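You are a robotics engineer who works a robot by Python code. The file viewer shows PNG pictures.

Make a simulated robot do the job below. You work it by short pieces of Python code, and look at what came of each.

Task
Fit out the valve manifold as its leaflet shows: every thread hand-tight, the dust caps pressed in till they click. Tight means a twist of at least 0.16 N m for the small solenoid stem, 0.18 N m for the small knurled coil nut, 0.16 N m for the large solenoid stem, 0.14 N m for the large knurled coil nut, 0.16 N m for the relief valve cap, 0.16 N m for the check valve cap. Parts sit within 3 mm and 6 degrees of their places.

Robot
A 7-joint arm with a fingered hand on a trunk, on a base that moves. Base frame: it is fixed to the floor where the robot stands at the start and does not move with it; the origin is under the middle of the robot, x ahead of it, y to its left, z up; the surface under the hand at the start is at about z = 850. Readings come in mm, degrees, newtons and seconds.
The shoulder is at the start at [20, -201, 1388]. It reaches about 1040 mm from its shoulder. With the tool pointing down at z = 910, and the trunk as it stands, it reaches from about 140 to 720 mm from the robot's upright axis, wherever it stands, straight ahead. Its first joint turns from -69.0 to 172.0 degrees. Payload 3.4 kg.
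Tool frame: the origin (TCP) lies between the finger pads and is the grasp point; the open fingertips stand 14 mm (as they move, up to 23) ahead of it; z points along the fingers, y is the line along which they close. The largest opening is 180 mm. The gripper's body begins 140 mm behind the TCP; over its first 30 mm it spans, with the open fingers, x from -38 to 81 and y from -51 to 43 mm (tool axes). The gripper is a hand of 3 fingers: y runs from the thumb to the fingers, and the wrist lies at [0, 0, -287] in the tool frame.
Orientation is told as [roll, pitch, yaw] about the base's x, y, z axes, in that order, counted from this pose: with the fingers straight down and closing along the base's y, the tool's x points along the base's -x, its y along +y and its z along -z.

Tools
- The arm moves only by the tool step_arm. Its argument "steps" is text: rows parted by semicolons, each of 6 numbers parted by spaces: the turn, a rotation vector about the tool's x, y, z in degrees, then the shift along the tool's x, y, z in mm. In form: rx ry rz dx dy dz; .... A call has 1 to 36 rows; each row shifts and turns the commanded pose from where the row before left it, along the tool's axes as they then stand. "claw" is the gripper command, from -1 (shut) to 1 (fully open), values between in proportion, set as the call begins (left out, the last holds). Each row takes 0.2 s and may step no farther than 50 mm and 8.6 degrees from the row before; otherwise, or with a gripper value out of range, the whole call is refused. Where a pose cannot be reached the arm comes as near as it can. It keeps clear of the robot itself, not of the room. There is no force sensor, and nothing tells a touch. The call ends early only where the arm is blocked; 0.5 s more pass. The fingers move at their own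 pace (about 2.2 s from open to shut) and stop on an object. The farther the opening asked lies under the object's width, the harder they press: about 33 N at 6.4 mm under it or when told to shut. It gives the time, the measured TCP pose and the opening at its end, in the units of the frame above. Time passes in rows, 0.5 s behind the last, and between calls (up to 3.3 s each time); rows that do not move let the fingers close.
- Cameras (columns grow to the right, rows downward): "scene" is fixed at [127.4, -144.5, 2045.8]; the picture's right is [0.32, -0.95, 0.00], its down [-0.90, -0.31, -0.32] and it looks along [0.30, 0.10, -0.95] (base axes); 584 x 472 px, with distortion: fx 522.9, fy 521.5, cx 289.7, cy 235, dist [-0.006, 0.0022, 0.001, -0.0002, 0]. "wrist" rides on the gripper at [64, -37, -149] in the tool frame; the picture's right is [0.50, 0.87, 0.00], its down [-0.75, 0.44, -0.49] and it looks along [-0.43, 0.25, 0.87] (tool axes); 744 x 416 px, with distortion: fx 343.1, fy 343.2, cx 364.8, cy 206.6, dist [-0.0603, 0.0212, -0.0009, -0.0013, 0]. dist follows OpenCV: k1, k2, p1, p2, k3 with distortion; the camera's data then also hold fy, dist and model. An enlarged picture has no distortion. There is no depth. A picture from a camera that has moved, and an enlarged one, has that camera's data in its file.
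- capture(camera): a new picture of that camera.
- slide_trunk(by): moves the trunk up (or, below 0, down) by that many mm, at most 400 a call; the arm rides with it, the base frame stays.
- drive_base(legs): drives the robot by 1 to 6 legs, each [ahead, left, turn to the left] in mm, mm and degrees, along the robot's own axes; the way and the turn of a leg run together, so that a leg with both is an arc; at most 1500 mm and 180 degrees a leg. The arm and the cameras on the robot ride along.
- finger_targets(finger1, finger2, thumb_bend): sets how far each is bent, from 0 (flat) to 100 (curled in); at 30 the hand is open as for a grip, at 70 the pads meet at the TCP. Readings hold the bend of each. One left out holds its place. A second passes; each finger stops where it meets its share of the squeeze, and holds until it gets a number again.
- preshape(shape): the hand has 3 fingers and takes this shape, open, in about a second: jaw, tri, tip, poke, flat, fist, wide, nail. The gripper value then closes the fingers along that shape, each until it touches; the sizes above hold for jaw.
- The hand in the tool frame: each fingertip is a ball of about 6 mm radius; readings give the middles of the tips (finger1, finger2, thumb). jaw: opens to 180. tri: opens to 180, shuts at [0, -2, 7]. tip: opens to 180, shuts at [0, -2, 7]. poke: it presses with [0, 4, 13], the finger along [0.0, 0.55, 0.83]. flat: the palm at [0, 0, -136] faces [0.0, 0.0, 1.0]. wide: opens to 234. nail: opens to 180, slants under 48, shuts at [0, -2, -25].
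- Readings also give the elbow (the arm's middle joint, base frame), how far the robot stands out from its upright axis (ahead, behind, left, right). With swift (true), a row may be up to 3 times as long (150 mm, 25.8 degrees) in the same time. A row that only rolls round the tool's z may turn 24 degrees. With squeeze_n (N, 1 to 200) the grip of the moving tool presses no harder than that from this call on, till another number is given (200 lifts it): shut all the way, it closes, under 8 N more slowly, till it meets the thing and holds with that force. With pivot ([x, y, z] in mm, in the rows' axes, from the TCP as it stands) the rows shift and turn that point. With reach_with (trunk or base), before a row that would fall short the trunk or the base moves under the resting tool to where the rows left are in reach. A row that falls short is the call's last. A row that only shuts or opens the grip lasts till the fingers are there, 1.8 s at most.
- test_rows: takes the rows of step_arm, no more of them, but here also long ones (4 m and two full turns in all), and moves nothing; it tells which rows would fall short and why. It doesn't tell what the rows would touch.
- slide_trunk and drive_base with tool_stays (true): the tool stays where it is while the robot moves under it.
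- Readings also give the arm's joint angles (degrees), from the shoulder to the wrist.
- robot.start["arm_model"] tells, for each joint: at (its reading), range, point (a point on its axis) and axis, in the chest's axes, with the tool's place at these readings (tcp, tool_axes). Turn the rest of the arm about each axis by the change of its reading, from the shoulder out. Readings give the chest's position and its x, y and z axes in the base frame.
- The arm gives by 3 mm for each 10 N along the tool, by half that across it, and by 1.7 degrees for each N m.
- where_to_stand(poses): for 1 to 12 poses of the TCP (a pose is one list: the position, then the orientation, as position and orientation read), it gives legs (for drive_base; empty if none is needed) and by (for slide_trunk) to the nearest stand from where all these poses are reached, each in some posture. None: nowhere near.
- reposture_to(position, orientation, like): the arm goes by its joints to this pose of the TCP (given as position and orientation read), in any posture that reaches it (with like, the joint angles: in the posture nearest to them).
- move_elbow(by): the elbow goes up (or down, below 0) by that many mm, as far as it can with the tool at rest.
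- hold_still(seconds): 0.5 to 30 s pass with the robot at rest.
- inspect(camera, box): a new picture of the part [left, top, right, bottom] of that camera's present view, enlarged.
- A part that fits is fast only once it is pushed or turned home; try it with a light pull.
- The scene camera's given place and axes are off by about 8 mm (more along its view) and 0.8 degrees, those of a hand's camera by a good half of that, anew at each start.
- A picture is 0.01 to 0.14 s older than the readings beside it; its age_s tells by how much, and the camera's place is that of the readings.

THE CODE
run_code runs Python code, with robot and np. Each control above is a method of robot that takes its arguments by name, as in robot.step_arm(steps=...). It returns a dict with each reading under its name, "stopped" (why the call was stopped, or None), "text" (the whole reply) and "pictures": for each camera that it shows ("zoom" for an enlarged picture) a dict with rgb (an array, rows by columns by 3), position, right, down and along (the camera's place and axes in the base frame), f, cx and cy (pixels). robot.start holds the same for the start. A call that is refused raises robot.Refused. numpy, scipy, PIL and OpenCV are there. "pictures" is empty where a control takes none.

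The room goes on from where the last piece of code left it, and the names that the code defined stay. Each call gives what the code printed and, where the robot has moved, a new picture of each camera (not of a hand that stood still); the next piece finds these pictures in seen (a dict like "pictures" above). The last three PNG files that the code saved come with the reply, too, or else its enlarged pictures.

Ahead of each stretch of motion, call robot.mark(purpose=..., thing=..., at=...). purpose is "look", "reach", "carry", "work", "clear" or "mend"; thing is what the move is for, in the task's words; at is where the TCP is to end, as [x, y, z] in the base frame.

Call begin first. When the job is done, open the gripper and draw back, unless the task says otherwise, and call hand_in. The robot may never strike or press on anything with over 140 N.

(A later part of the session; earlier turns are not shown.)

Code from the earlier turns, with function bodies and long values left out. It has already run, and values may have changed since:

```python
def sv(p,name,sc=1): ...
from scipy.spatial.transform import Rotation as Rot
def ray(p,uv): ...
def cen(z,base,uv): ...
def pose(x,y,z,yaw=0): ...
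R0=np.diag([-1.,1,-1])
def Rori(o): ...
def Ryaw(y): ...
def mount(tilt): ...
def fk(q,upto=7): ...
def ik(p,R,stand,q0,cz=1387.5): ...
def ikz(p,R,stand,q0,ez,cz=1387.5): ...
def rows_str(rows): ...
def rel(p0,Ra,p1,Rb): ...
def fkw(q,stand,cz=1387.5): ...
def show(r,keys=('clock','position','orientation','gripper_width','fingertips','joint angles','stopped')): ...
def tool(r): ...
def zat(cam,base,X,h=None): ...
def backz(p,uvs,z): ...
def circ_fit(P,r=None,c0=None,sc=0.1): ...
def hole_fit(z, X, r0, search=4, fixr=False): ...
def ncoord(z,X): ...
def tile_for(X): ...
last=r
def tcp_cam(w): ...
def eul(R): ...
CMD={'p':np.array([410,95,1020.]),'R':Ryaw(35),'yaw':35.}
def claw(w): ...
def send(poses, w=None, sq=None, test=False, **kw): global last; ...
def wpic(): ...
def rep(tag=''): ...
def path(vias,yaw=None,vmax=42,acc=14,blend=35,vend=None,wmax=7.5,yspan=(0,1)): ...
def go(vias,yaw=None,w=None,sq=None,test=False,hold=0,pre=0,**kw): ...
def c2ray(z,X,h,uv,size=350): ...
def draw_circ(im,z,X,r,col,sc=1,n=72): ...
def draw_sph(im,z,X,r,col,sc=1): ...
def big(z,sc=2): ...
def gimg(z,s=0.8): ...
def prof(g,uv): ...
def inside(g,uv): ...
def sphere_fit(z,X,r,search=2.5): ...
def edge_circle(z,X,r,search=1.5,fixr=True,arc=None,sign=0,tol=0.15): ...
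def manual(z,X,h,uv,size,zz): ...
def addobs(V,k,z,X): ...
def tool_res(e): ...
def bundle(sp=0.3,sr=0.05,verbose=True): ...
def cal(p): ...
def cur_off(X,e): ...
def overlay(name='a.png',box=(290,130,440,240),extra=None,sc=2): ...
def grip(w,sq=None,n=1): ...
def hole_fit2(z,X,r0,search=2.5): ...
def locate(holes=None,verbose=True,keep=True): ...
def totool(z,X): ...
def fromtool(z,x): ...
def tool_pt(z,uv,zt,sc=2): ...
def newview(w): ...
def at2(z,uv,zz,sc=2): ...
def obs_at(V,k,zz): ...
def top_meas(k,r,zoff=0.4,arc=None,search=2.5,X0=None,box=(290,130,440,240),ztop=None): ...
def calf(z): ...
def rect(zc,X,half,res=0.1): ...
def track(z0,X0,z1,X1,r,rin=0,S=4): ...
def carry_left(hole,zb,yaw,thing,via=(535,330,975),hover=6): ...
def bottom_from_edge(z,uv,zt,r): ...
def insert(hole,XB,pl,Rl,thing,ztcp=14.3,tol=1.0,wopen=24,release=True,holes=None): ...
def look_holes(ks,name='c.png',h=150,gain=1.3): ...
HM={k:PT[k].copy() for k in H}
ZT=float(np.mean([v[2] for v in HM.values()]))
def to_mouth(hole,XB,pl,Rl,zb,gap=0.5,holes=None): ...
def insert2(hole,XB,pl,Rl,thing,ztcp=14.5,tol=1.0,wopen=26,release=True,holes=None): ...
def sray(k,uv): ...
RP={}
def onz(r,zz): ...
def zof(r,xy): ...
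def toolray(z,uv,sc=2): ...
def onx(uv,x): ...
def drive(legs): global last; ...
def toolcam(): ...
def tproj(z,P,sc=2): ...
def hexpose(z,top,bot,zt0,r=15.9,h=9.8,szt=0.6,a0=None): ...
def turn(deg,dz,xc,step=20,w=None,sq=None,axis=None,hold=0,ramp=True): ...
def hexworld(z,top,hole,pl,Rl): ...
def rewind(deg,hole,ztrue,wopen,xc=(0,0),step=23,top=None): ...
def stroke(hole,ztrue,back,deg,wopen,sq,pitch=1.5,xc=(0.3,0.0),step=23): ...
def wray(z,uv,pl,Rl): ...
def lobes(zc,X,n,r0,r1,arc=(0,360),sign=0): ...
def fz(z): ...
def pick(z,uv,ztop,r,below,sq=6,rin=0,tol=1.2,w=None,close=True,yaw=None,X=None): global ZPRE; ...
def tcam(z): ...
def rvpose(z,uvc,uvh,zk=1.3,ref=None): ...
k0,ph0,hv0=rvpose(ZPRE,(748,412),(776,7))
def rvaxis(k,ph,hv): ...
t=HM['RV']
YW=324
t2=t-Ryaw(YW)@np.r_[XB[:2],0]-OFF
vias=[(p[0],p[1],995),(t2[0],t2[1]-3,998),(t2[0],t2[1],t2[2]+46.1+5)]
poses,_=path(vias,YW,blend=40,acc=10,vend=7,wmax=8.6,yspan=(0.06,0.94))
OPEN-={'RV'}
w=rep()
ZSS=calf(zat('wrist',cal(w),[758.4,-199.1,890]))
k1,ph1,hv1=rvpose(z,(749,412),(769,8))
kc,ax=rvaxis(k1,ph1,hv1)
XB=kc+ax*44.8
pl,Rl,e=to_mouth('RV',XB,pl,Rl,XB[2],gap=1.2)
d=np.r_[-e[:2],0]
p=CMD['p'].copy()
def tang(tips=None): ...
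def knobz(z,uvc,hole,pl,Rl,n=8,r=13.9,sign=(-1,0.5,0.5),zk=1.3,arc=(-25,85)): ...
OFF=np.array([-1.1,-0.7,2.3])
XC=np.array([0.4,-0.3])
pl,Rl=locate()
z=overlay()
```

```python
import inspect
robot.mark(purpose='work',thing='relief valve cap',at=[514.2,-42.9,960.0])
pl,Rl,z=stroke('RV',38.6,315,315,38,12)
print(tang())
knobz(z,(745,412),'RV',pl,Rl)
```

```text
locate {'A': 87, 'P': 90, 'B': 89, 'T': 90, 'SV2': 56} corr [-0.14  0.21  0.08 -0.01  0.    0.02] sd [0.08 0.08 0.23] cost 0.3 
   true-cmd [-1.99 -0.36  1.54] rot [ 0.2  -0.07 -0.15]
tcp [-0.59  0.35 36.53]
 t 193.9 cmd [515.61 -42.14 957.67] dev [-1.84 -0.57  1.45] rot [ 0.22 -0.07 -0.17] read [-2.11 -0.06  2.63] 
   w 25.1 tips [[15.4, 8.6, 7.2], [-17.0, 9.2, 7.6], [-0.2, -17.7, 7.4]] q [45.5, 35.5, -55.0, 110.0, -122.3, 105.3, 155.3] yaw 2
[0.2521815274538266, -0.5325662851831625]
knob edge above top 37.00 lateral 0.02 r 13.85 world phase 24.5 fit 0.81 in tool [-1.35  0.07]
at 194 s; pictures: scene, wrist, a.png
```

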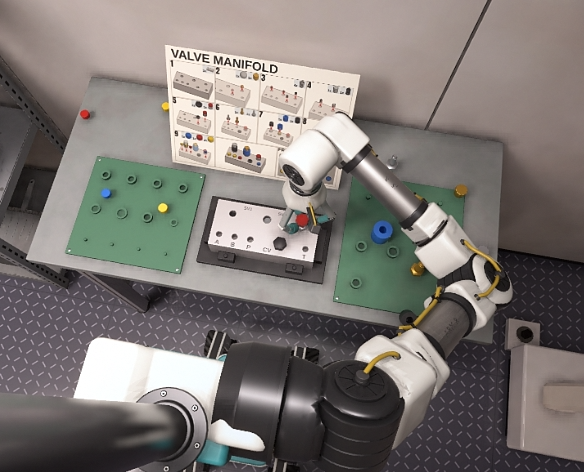

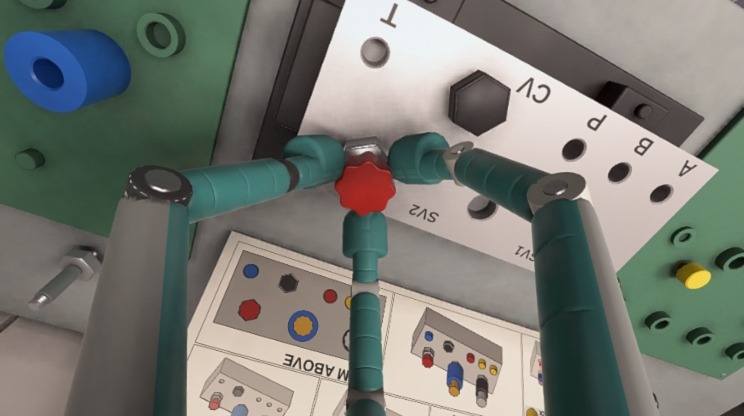

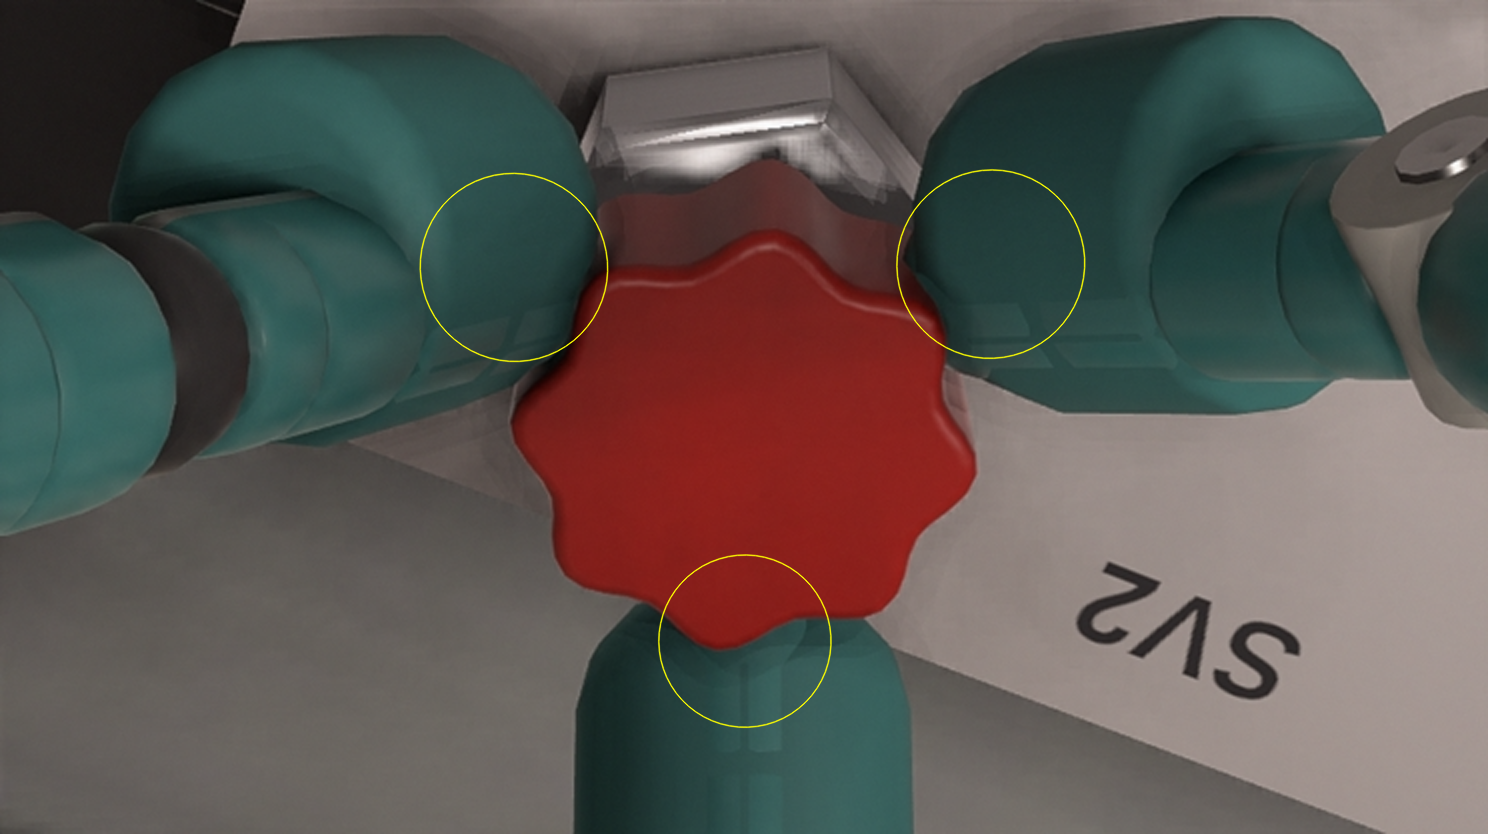

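```python
def run_down(hole,segs,pitch=1.5,xc=(0.3,0.0),lim=2.0,step=23):
    t0=np.mean(tang())
    for s in segs:
        turn(s,-pitch*s/360,np.array(xc),step=step,axis=HM[hole]-OFF,ramp=s>50)
        t=tang(); print('turned',s,'yaw',round(CMD['yaw'],1),'tang',np.round(t,2),'w',last['gripper_width'],'tipz',[q[2] for q in last['fingertips']],'yawerr %.2f'%((eul(tcp_cam(wpic())[1])[2]-CMD['yaw']+180)%360-180))
        if np.mean(t)-t0>lim or last['stopped']: return True
    return False
rewind(315,'RV',37.4,38,xc=(0.3,0)); grip(0,14); print(tang())
hit=run_down('RV',[205,40,35,35])
pl,Rl=locate(); print('tcp',pl-HM['RV']); rep(); z=overlay()
knobz(z,(745,412),'RV',pl,Rl)
```

```text
[-0.7478184725461734, 0.5736514974659448]
turned 205 yaw 112 tang [-0.65  0.28] w 26.2 tipz [6.6, 7.0, 5.6] yawerr -0.08
turned 40 yaw 72 tang [-0.98 -0.55] w 26.2 tipz [7.2, 6.5, 5.6] yawerr -0.07
turned 35 yaw 37 tang [-0.98 -0.55] w 26.2 tipz [7.2, 6.5, 5.6] yawerr -0.09
turned 35 yaw 2 tang [-0.98 -0.55] w 26.1 tipz [7.2, 6.5, 6.3] yawerr -0.31
locate {'A': 90, 'P': 90, 'B': 90, 'T': 90, 'SV2': 55} corr [ 1.1  -0.33  1.18  0.   -0.03  0.01] sd [0.08 0.08 0.25] cost 1.6 
   true-cmd [-2.21  0.23  1.26] rot [ 0.06 -0.04 -0.3 ]
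tcp [-0.81  0.95 35.05]
 t 205.6 cmd [515.61 -42.14 956.47] dev [-3.31  0.56  0.08] rot [ 0.06 -0.01 -0.31] read [-2.21  0.64  1.93] 
   w 26.1 tips [[13.8, 9.1, 7.2], [-17.2, 9.3, 6.5], [0.0, -18.7, 6.3]] q [45.6, 35.6, -55.4, 110.2, -122.4, 105.0, 155.7] yaw 2
knob edge above top 27.82 lateral 0.01 r 14.78 world phase 0.9 fit 0.24 in tool [ 1.66 -2.36]
at 206 s; pictures: scene, wrist, a.png
```

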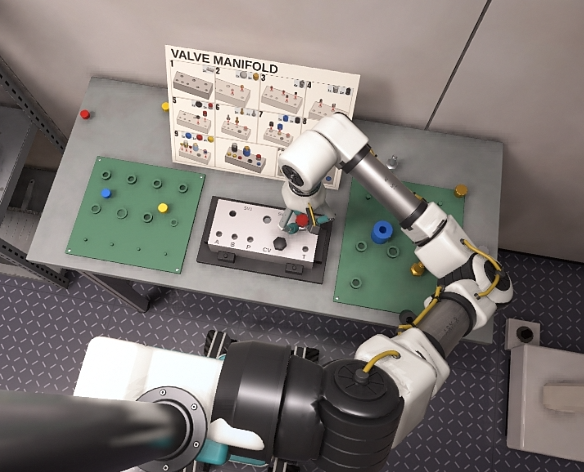

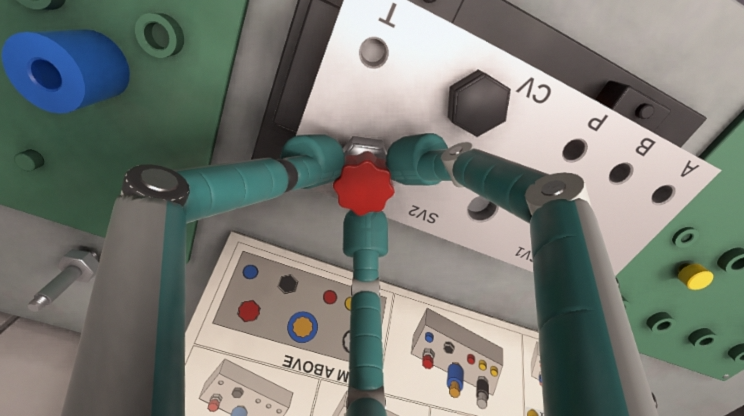

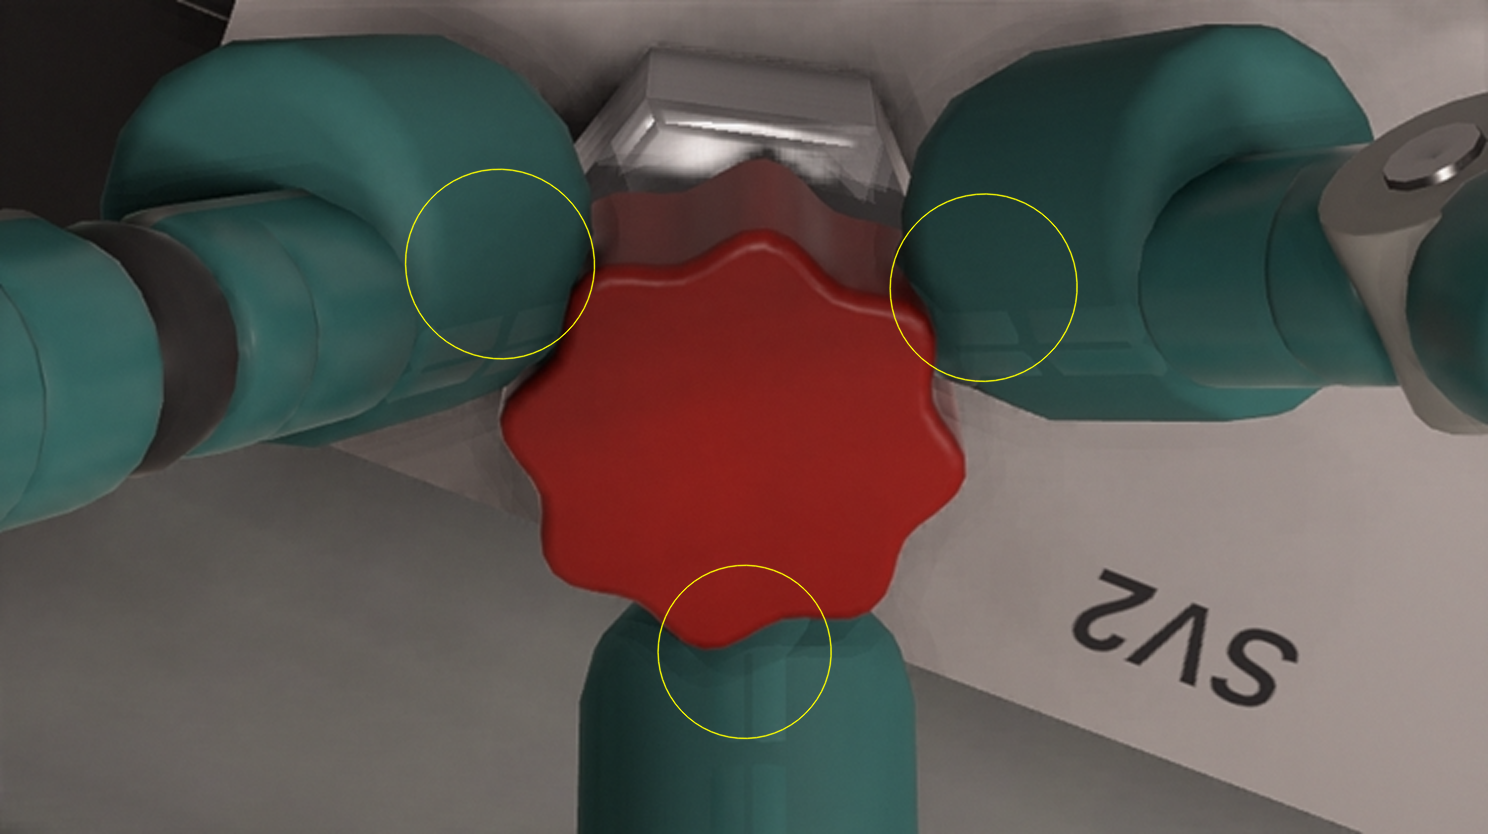

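```python
knobz(z,(733,412),'RV',pl,Rl); knobz(z,(735,420),'RV',pl,Rl)
```

```text
knob edge above top 35.69 lateral 0.06 r 13.83 world phase 23.8 fit 0.81 in tool [-1.65 -0.54]
knob edge above top 35.74 lateral 0.06 r 13.82 world phase 23.8 fit 0.79 in tool [-1.67 -0.53]
at 206 s; pictures: none, as the robot has not moved
```

```python
rewind(315,'RV',36.0,38,xc=(0.0,0)); grip(0,20); print(tang())
hit=run_down('RV',[46]+[23]*11,lim=1.6,xc=(0,0))
pl,Rl=locate(); print('tcp',pl-HM['RV']); rep(); z=overlay()
```

```text
[-0.710254037844388, 0.24063879557372392]
turned 46 yaw 271 tang [-0.71  0.24] w 25.5 tipz [7.0, 6.7, 6.6] yawerr -0.08
turned 23 yaw 248 tang [-0.71  0.24] w 25.8 tipz [7.0, 6.7, 6.0] yawerr -0.12
turned 23 yaw 225 tang [0.08 0.24] w 25.8 tipz [6.8, 6.7, 6.0] yawerr -0.15
turned 23 yaw 202 tang [3.72 2.27] w 25.3 tipz [6.2, 6.0, 6.0] yawerr 0.04
locate {'P': 90, 'B': 90, 'T': 89, 'SV2': 90} corr [ 0.34 -0.83  0.77 -0.03  0.01  0.  ] sd [0.09 0.09 0.16] cost 0.7 
   true-cmd [-2.85 -0.71  1.77] rot [ 0.32 -0.17  0.04]
tcp [-1.75 -0.01 34.99]
 t 214.5 cmd [515.31 -42.16 955.9 ] dev [-3.19  0.12  1.01] rot [ 0.35 -0.18  0.04] read [-2.51 -0.34  1.4 ] 
   w 25.3 tips [[18.7, 6.5, 6.2], [-14.0, 10.7, 6.0], [-0.6, -16.1, 6.0]] q [65.3, 40.6, -80.8, 109.1, -110.3, 89.0, -36.7] yaw 202
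at 214 s; pictures: scene, wrist, a.png
```

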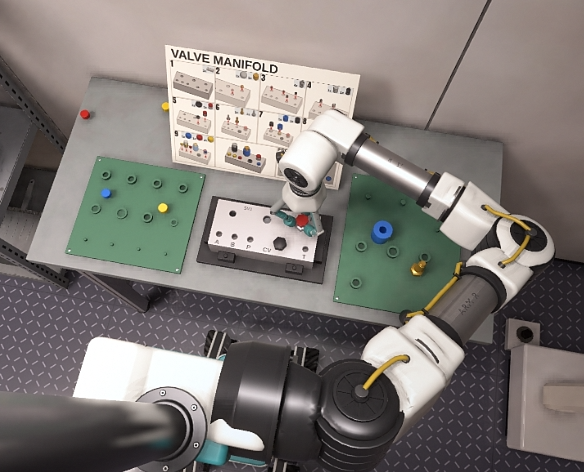

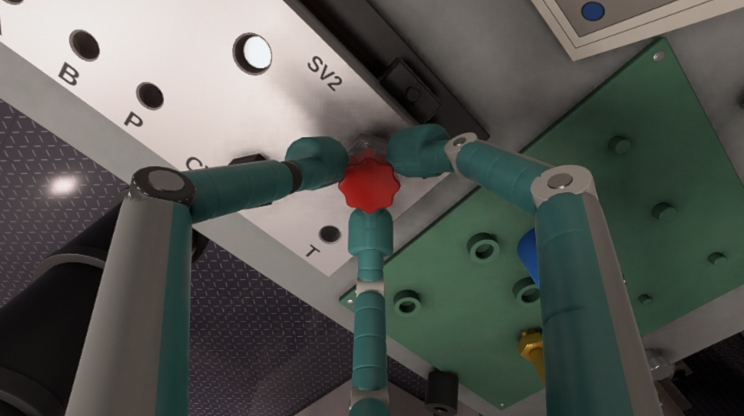

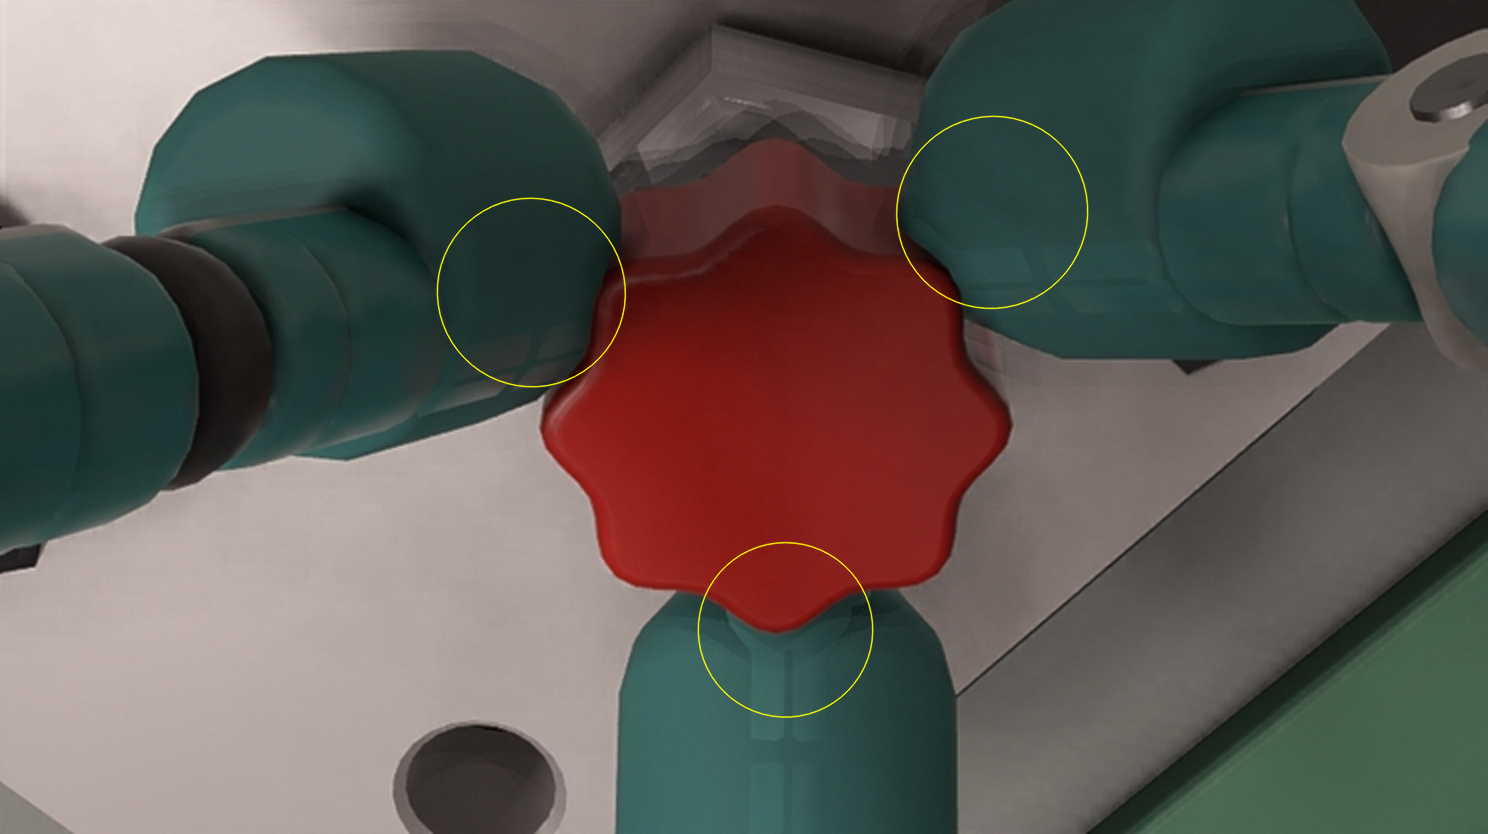

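```python
knobz(z,(775,412),'RV',pl,Rl)
hit=run_down('RV',[10],lim=1.6,xc=(0,0),pitch=0)
pl,Rl=locate(); print('tcp',pl-HM['RV']); rep(); z=overlay(); knobz(z,(785,405),'RV',pl,Rl)
YT=eul(Rl)[2]; print(YT, last['orientation'])
```

```text
knob edge above top 35.45 lateral 0.02 r 13.86 world phase 7.6 fit 0.85 in tool [0.91 1.11]
turned 10 yaw 192 tang [3.72 1.11] w 25.4 tipz [6.2, 5.8, 6.0] yawerr -0.09
locate {'A': 67, 'P': 90, 'B': 90, 'SV2': 90} corr [0.29 0.11 0.15 0.02 0.   0.07] sd [0.17 0.09 0.37] cost 0.4 
   true-cmd [-2.96 -0.31  1.97] rot [ 0.   -0.21 -0.03]
tcp [-1.86  0.39 35.19]
 t 215.3 cmd [515.31 -42.16 955.9 ] dev [-3.25 -0.42  1.82] rot [-0.02 -0.21 -0.09] read [-2.61  0.06  1.4 ] 
   w 25.4 tips [[18.7, 6.5, 6.2], [-14.4, 9.6, 5.8], [-0.6, -16.1, 6.0]] q [64.5, 40.4, -79.8, 109.1, -110.8, 89.9, -26.7] yaw 192
knob edge above top 35.53 lateral 0.08 r 13.85 world phase 45.0 fit 0.74 in tool [1.1  1.25]
-168.02526612897026 [0.0, 0.1, -168.1]
at 215 s; pictures: scene, wrist, a.png
```

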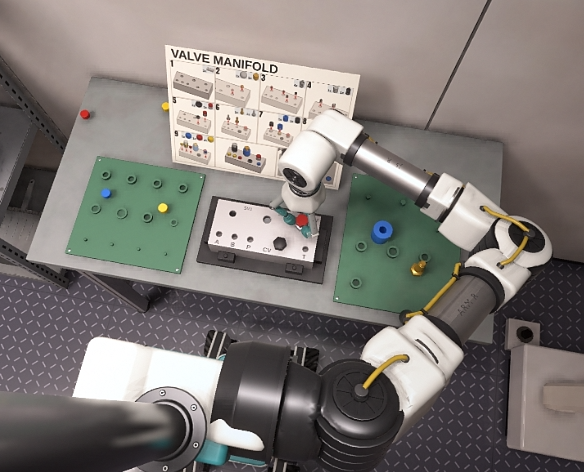

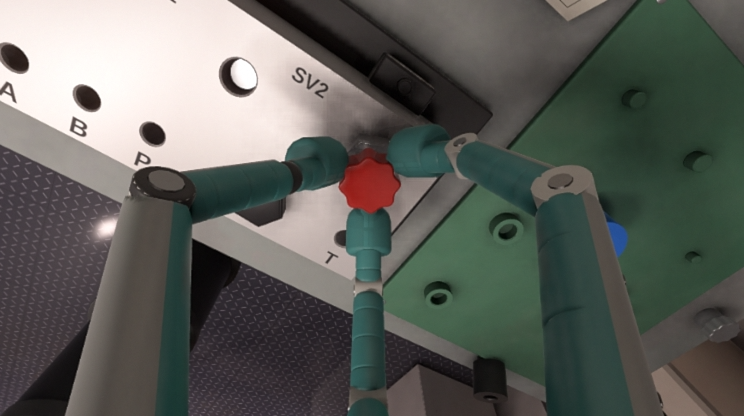

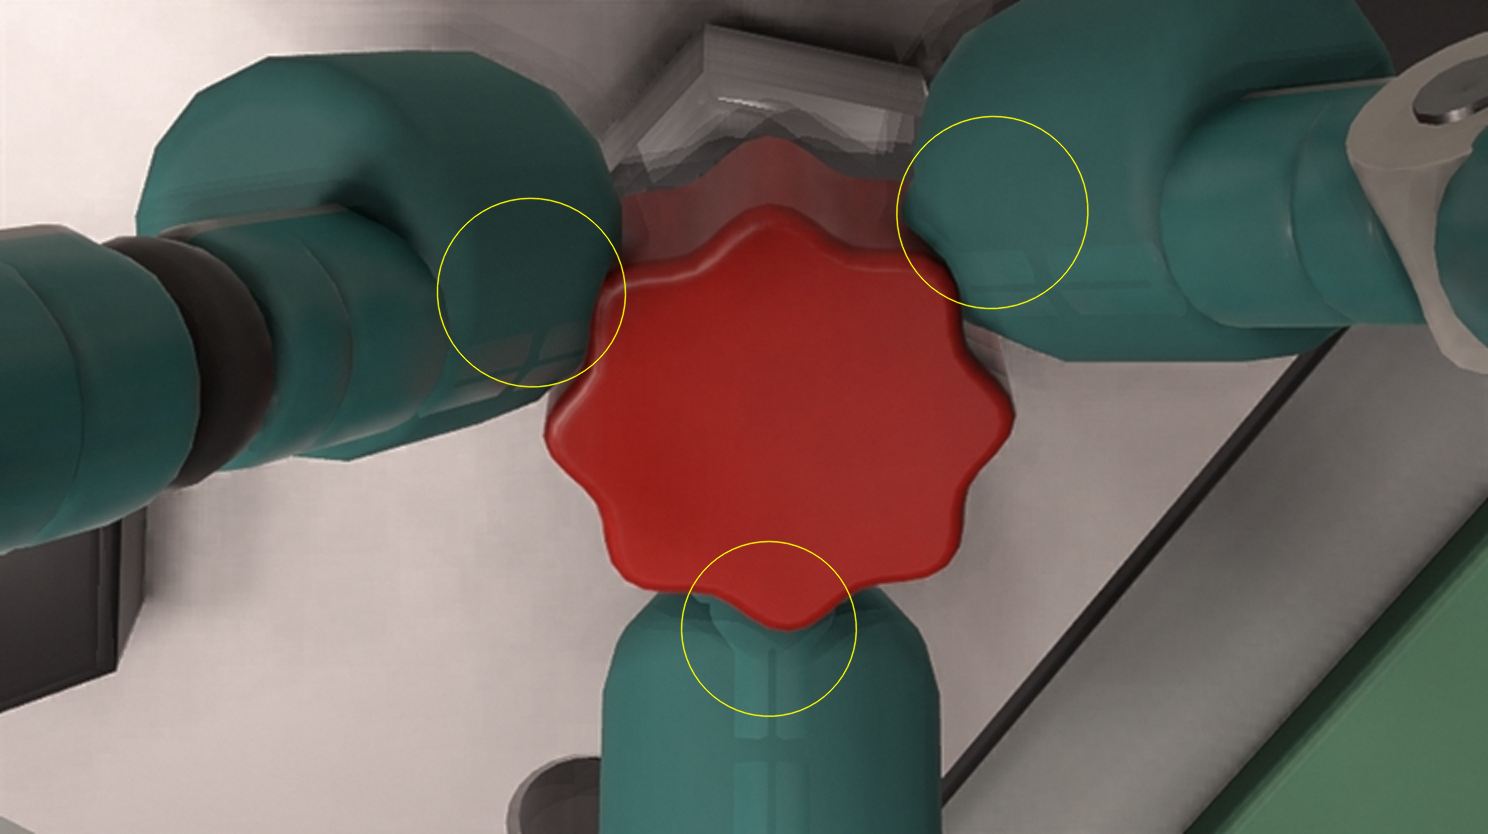

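```python
hit=run_down('RV',[18],lim=1.6,xc=(0,0),pitch=0)
pl,Rl=locate(); print('tcp',pl-HM['RV']); rep(); z=overlay(); knobz(z,(785,405),'RV',pl,Rl)
YT=eul(Rl)[2]; print(YT, last['orientation'])
```

```text
turned 18 yaw 174 tang [ 3.59 -1.37] w 25.3 tipz [7.1, 5.4, 6.0] yawerr 0.32
locate {'A': 90, 'B': 90, 'SV1': 89, 'SV2': 90} corr [ 0.36 -0.29  0.26  0.02 -0.01  0.07] sd [0.16 0.1  0.35] cost 0.5 
   true-cmd [-3.26  0.54  1.79] rot [ 0.35 -0.18  0.39]
tcp [-2.16  1.24 35.01]
 t 216.1 cmd [515.31 -42.16 955.9 ] dev [-3.62  0.83  1.53] rot [ 0.33 -0.17  0.32] read [-2.21  0.36  1.9 ] 
   w 25.3 tips [[19.3, 7.0, 7.1], [-14.7, 6.9, 5.4], [-0.6, -16.1, 6.0]] q [62.8, 40.3, -77.7, 109.1, -111.5, 90.9, -9.7] yaw 174
knob edge above top 35.91 lateral 0.15 r 13.74 world phase 31.3 fit 0.66 in tool [1.45 1.72]
174.39232826795046 [-0.3, 0.1, 174.3]
at 216 s; pictures: scene, wrist, a.png
```

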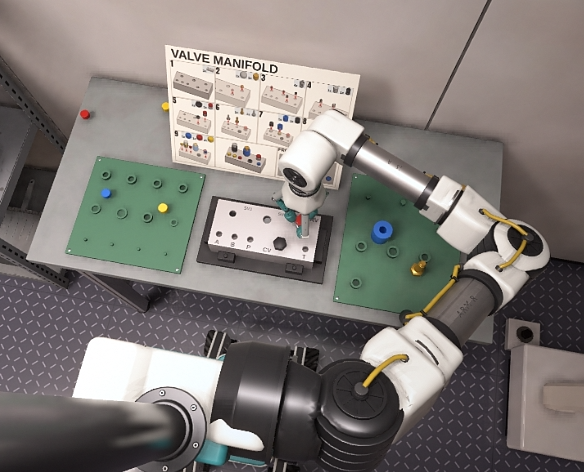

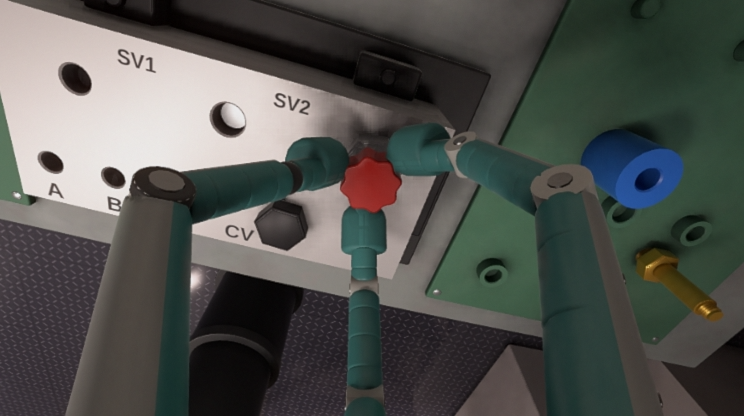

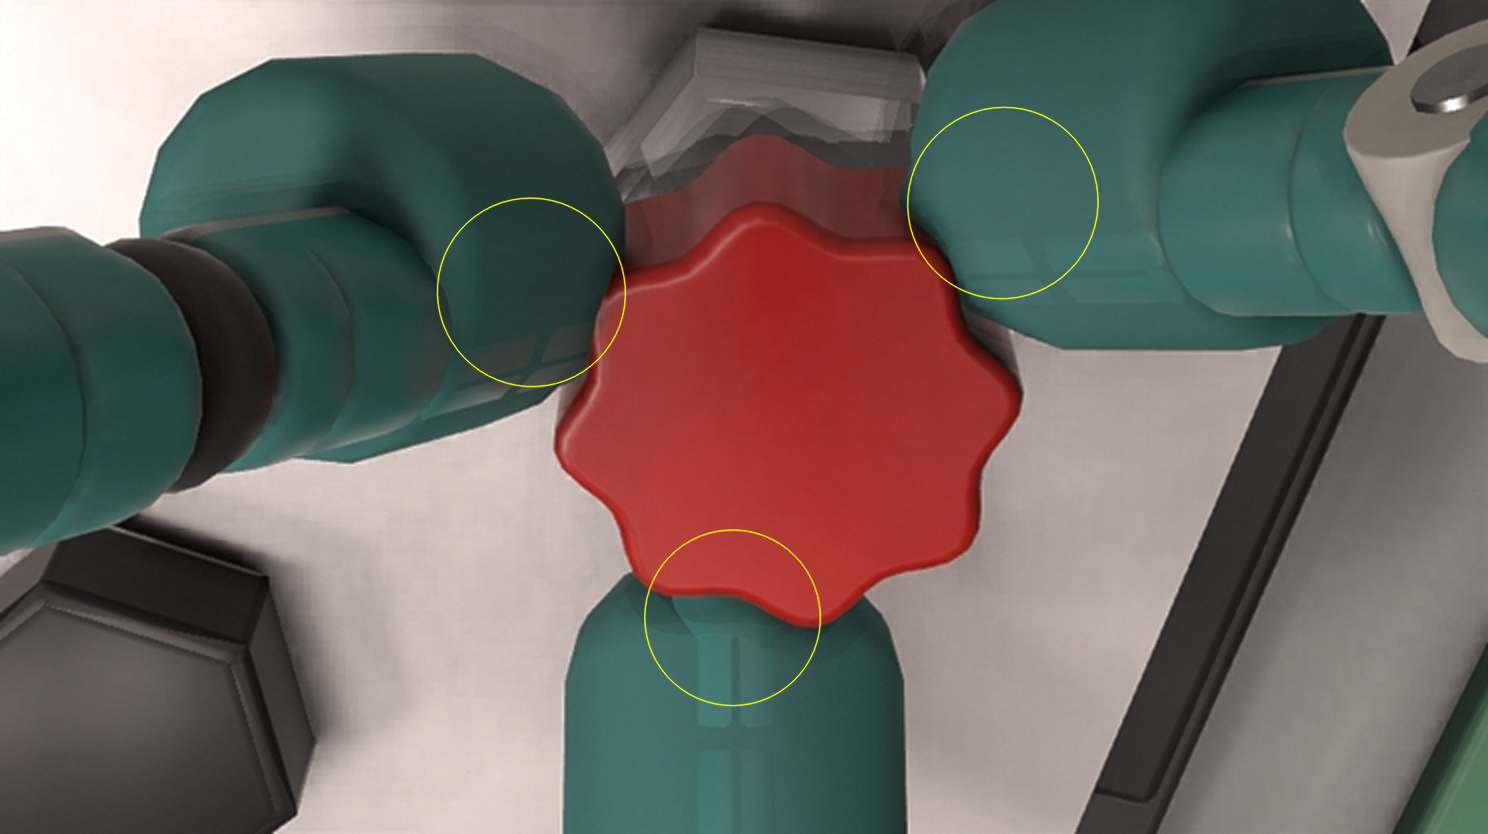

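```python
hit=run_down('RV',[12],lim=1.6,xc=(0,0),pitch=0)
pl,Rl=locate(); print('tcp',pl-HM['RV']); rep(); z=overlay(); knobz(z,(795,400),'RV',pl,Rl)
YT=eul(Rl)[2]; print(YT, last['orientation'])
```

```text
turned 12 yaw 162 tang [5.96 2.02] w 24.1 tipz [6.0, 5.8, 5.8] yawerr 0.67
locate {'A': 90, 'SV1': 90, 'SV2': 90} corr [ 2.38  0.55 -0.65 -0.02 -0.06  0.08] sd [0.18 0.12 0.4 ] cost 2.6 
   true-cmd [-4.49  2.41  1.87] rot [ 0.15 -0.08  0.75]
tcp [-3.39  3.11 35.09]
 t 216.9 cmd [515.31 -42.16 955.9 ] dev [-6.86  1.86  2.52] rot [ 0.16 -0.02  0.67] read [-4.01  2.96  2.6 ] 
   w 24.1 tips [[21.1, 5.3, 6.0], [-11.9, 9.2, 5.8], [0.1, -15.3, 5.8]] q [61.8, 40.0, -76.5, 109.2, -112.2, 91.9, 1.9] yaw 162
knob edge above top 35.32 lateral 0.02 r 13.85 world phase 32.0 fit 0.71 in tool [3.56 2.39]
162.74538274143495 [-0.2, 0.1, 162.6]
at 217 s; pictures: scene, wrist, a.png
```

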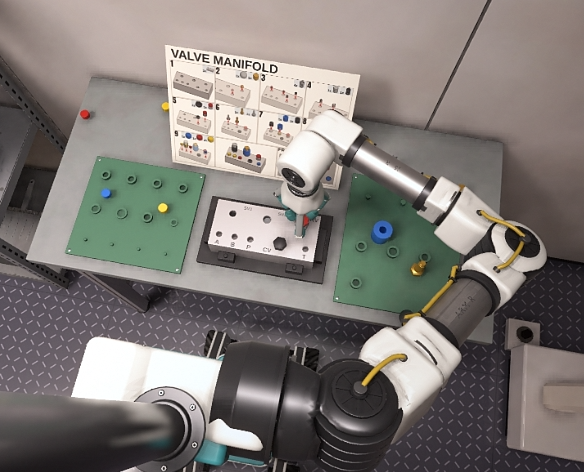

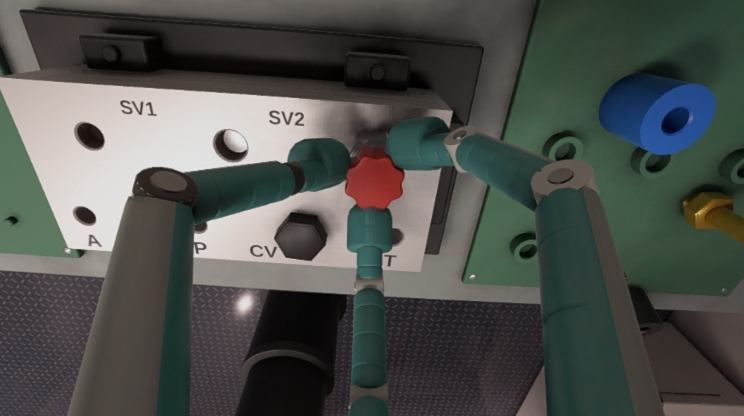

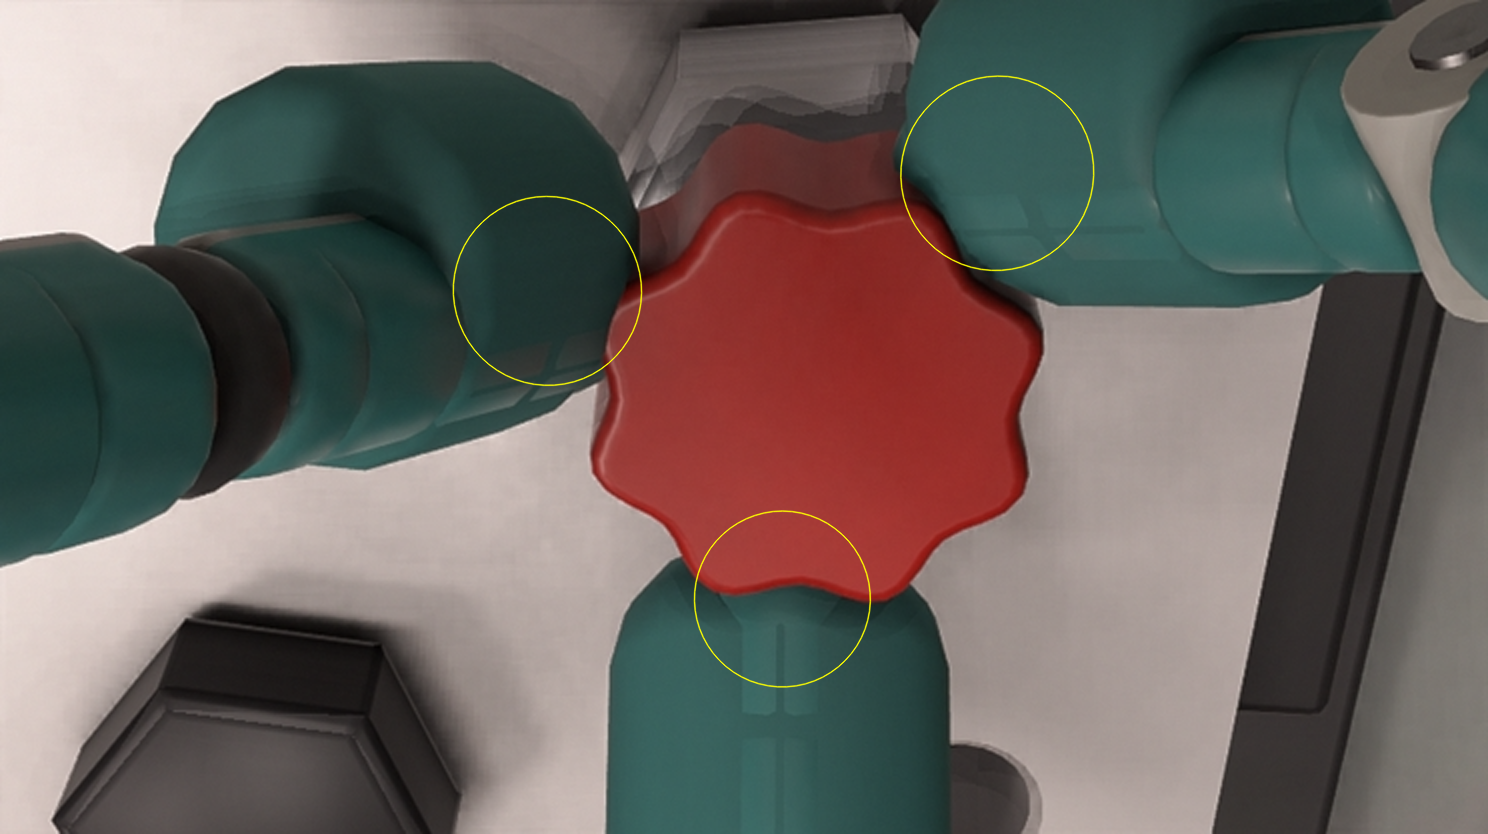

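```python
robot.mark(purpose='clear',thing='relief valve cap',at=[514.2,-42.9,958.0])
grip(48); pl,Rl=locate(); print('spring-back',YT-eul(Rl)[2]); rep(); z=overlay(); knobz(z,(760,412),'RV',pl,Rl)
S=np.array(RP['sstem']); print(S)
p=CMD['p']; V=[(p[0],p[1],990),(640,-165,985),(S[0]-OFF[0],S[1]-OFF[1],965),(S[0]-OFF[0],S[1]-OFF[1],899)]
print(go(V,228,test=True,blend=45,vend=7,yspan=(0.1,0.9)))
```

```text
locate {'P': 90, 'SV1': 90} corr [ 0.36 -0.33  0.16  0.03 -0.02  0.03] sd [0.26 0.17 0.32] cost 0.3 
   true-cmd [-2.64 -0.39  2.04] rot [-0.12 -0.22 -0.01]
spring-back 0.757513331152154
 t 218.7 cmd [515.31 -42.16 955.9 ] dev [-2.99 -0.06  1.89] rot [-0.15 -0.2  -0.04] read [-2.01 -0.84  2.3 ] 
   w 47.1 tips [[26.0, 14.6, 7.5], [-26.5, 15.4, 6.9], [-0.1, -30.3, 7.1]] q [61.8, 39.9, -76.4, 109.0, -112.3, 92.1, 2.4] yaw 162
knob edge above top 35.54 lateral 0.02 r 13.87 world phase 32.3 fit 0.82 in tool [0.92 0.23]
[ 758.42 -199.13  914.71]
every row is in reach
fingertips at the last pose, as now bent (base frame): [[786.0, -191.0, 895.0], [751.0, -229.0, 895.0], [735.0, -180.0, 894.0]]
at 219 s; pictures: scene, wrist, a.png
```

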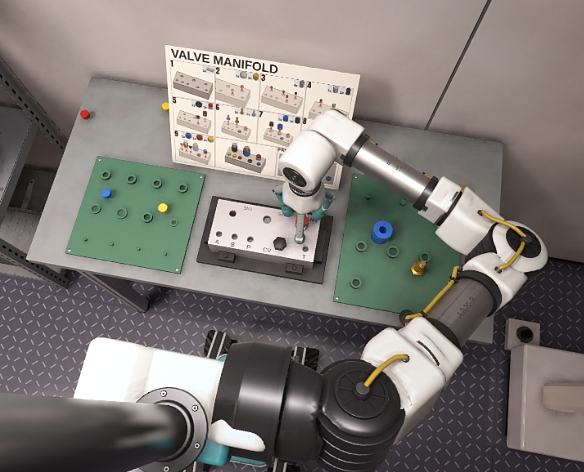

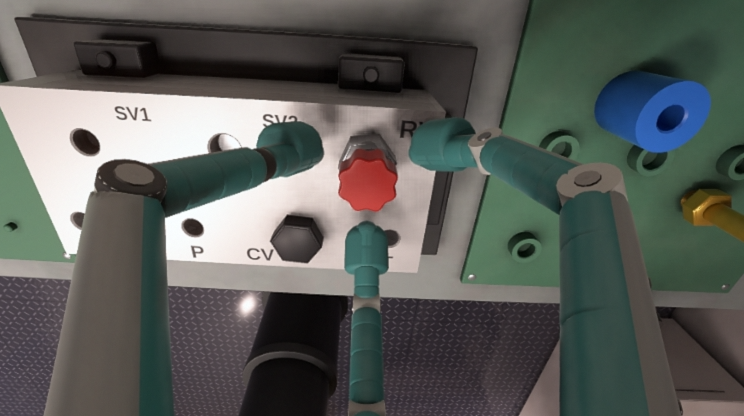

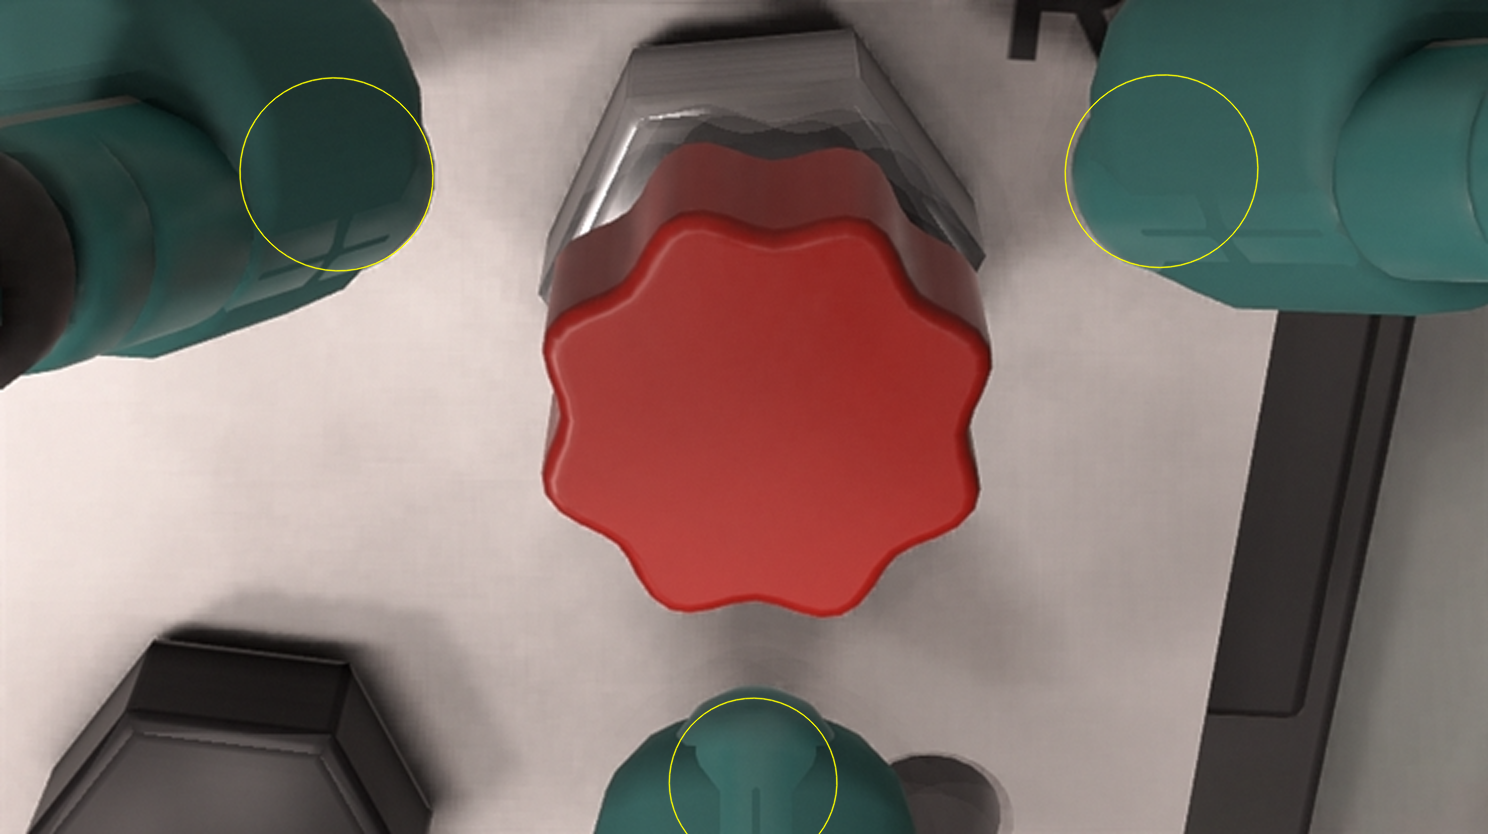

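```python
robot.mark(purpose='reach',thing='small solenoid stem',at=[758.4,-199.1,875.0])
go(V,228,blend=45,vend=7,yspan=(0.1,0.9)); rep()
z=overlay(box=(290,105,440,235))
```

```text
t 222.4 cmd [ 759.52 -198.43  899.  ] dev [-1.16 -0.99  3.58] rot [ 0.01 -0.06 -0.23] read [-1.12  0.23  3.  ] 
   w 47.1 tips [[26.0, 14.6, 7.5], [-26.5, 15.4, 6.9], [-0.1, -30.3, 7.1]] q [66.5, 39.0, -76.6, 58.4, -104.9, 78.8, -110.8] yaw 228
at 222 s; pictures: scene, wrist, a.png
```

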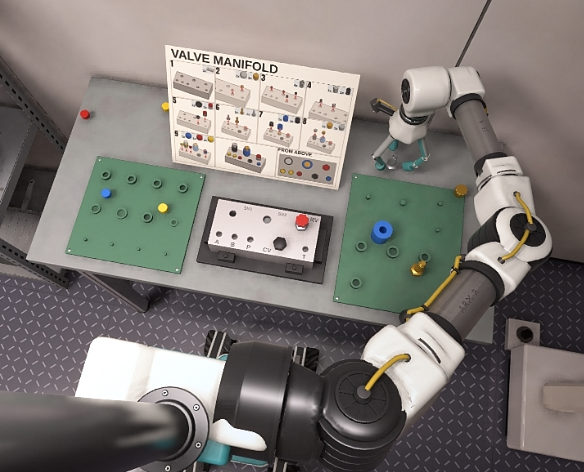

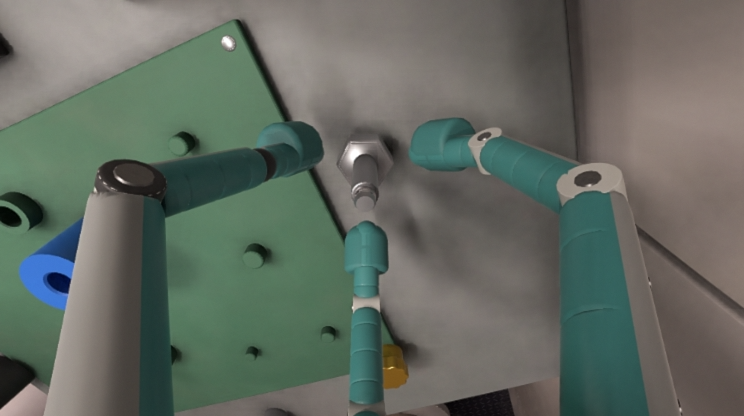

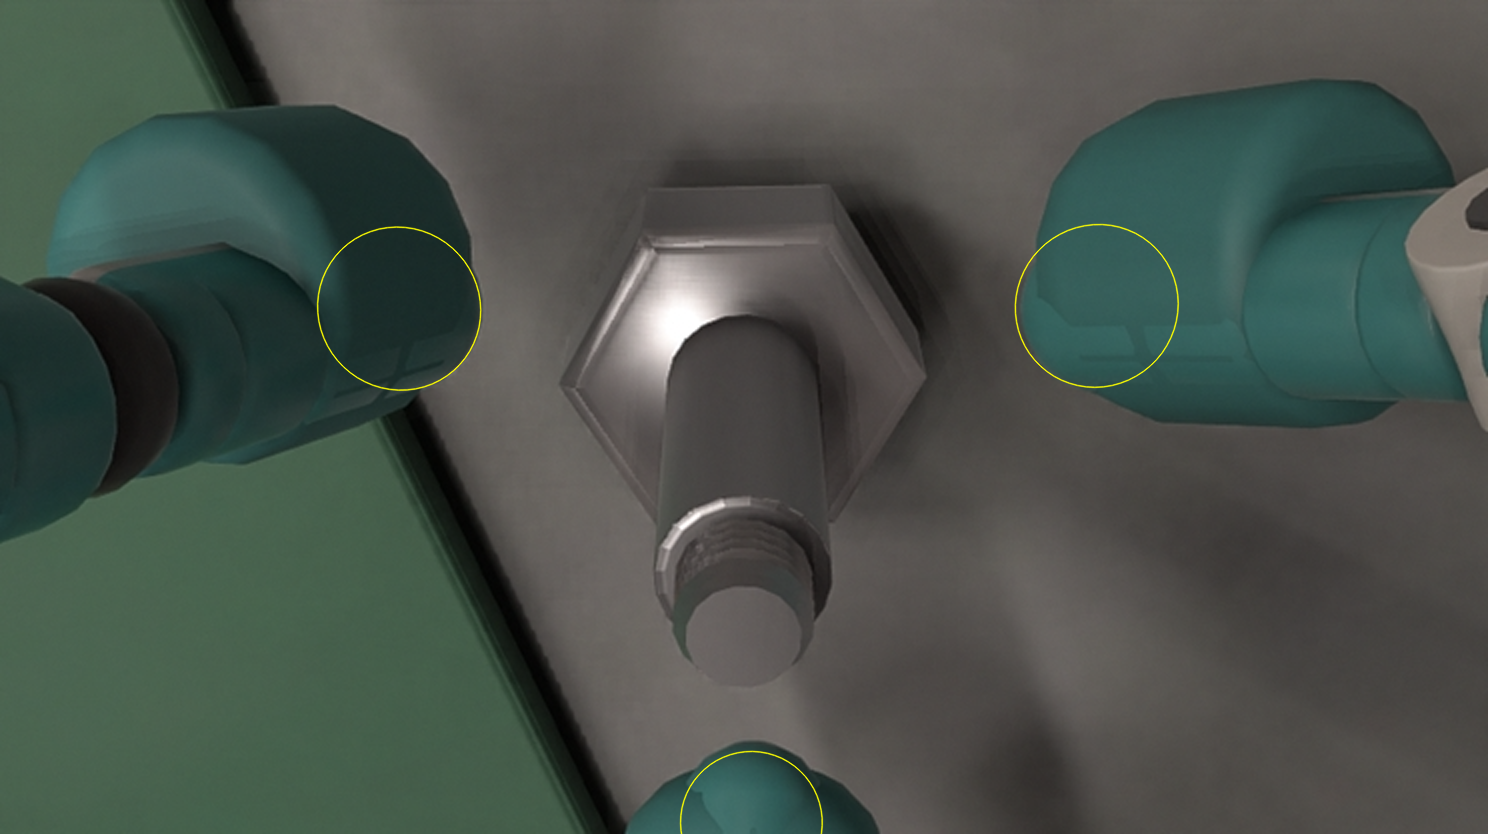

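```python
zc=calf(z); print('tcp',zc['tcp'])
top=[(641,236),(836,234),(926,376),(832,522),(652,525),(560,385)]
for zz in (869,871,873):
    P=np.array([at2(zc,uv,zz) for uv in top]); c=P.mean(0); a=np.degrees(np.angle(np.mean(np.exp(6j*np.arctan2((P-c)[:,1],(P-c)[:,0]))))/6)%60
    rt=ray(zc,(np.array([743,637])+0.5)/2-0.5); zt=zof(rt,c)
    rb=[ray(zc,(np.array(uv)+0.5)/2-0.5) for uv in [(649,188),(830,185)]]
    print(zz,c,'r',np.linalg.norm(P-c,axis=1),'ang',a,'top z',zt,onz(rt,zt)-c,'bottom',zof(rb[0],P[0]),zof(rb[1],P[1]))
sv(ZSS,'b.png')
```

```text
tcp [ 758.36 -199.42  901.96]
869 [ 757.3 -200.7  869. ] r [15.98 15.88 16.35 16.   16.17 16.04] ang 48.815522032285045 top z 915.3643941864711 [ 0.06 -0.01 46.36] bottom 855.5043280487666 855.2611803279166
871 [ 757.47 -199.89  871.  ] r [15.8  15.71 16.17 15.82 15.99 15.86] ang 48.81552203228504 top z 916.8501205286058 [ 0.06 -0.01 45.85] bottom 857.6540219831207 857.4135712557286
873 [ 757.64 -199.08  873.  ] r [15.62 15.53 15.99 15.65 15.81 15.68] ang 48.81552203228502 top z 918.3358468707403 [ 0.05 -0.01 45.34] bottom 859.8037159174747 859.5659621835406
at 222 s; pictures: b.png
```

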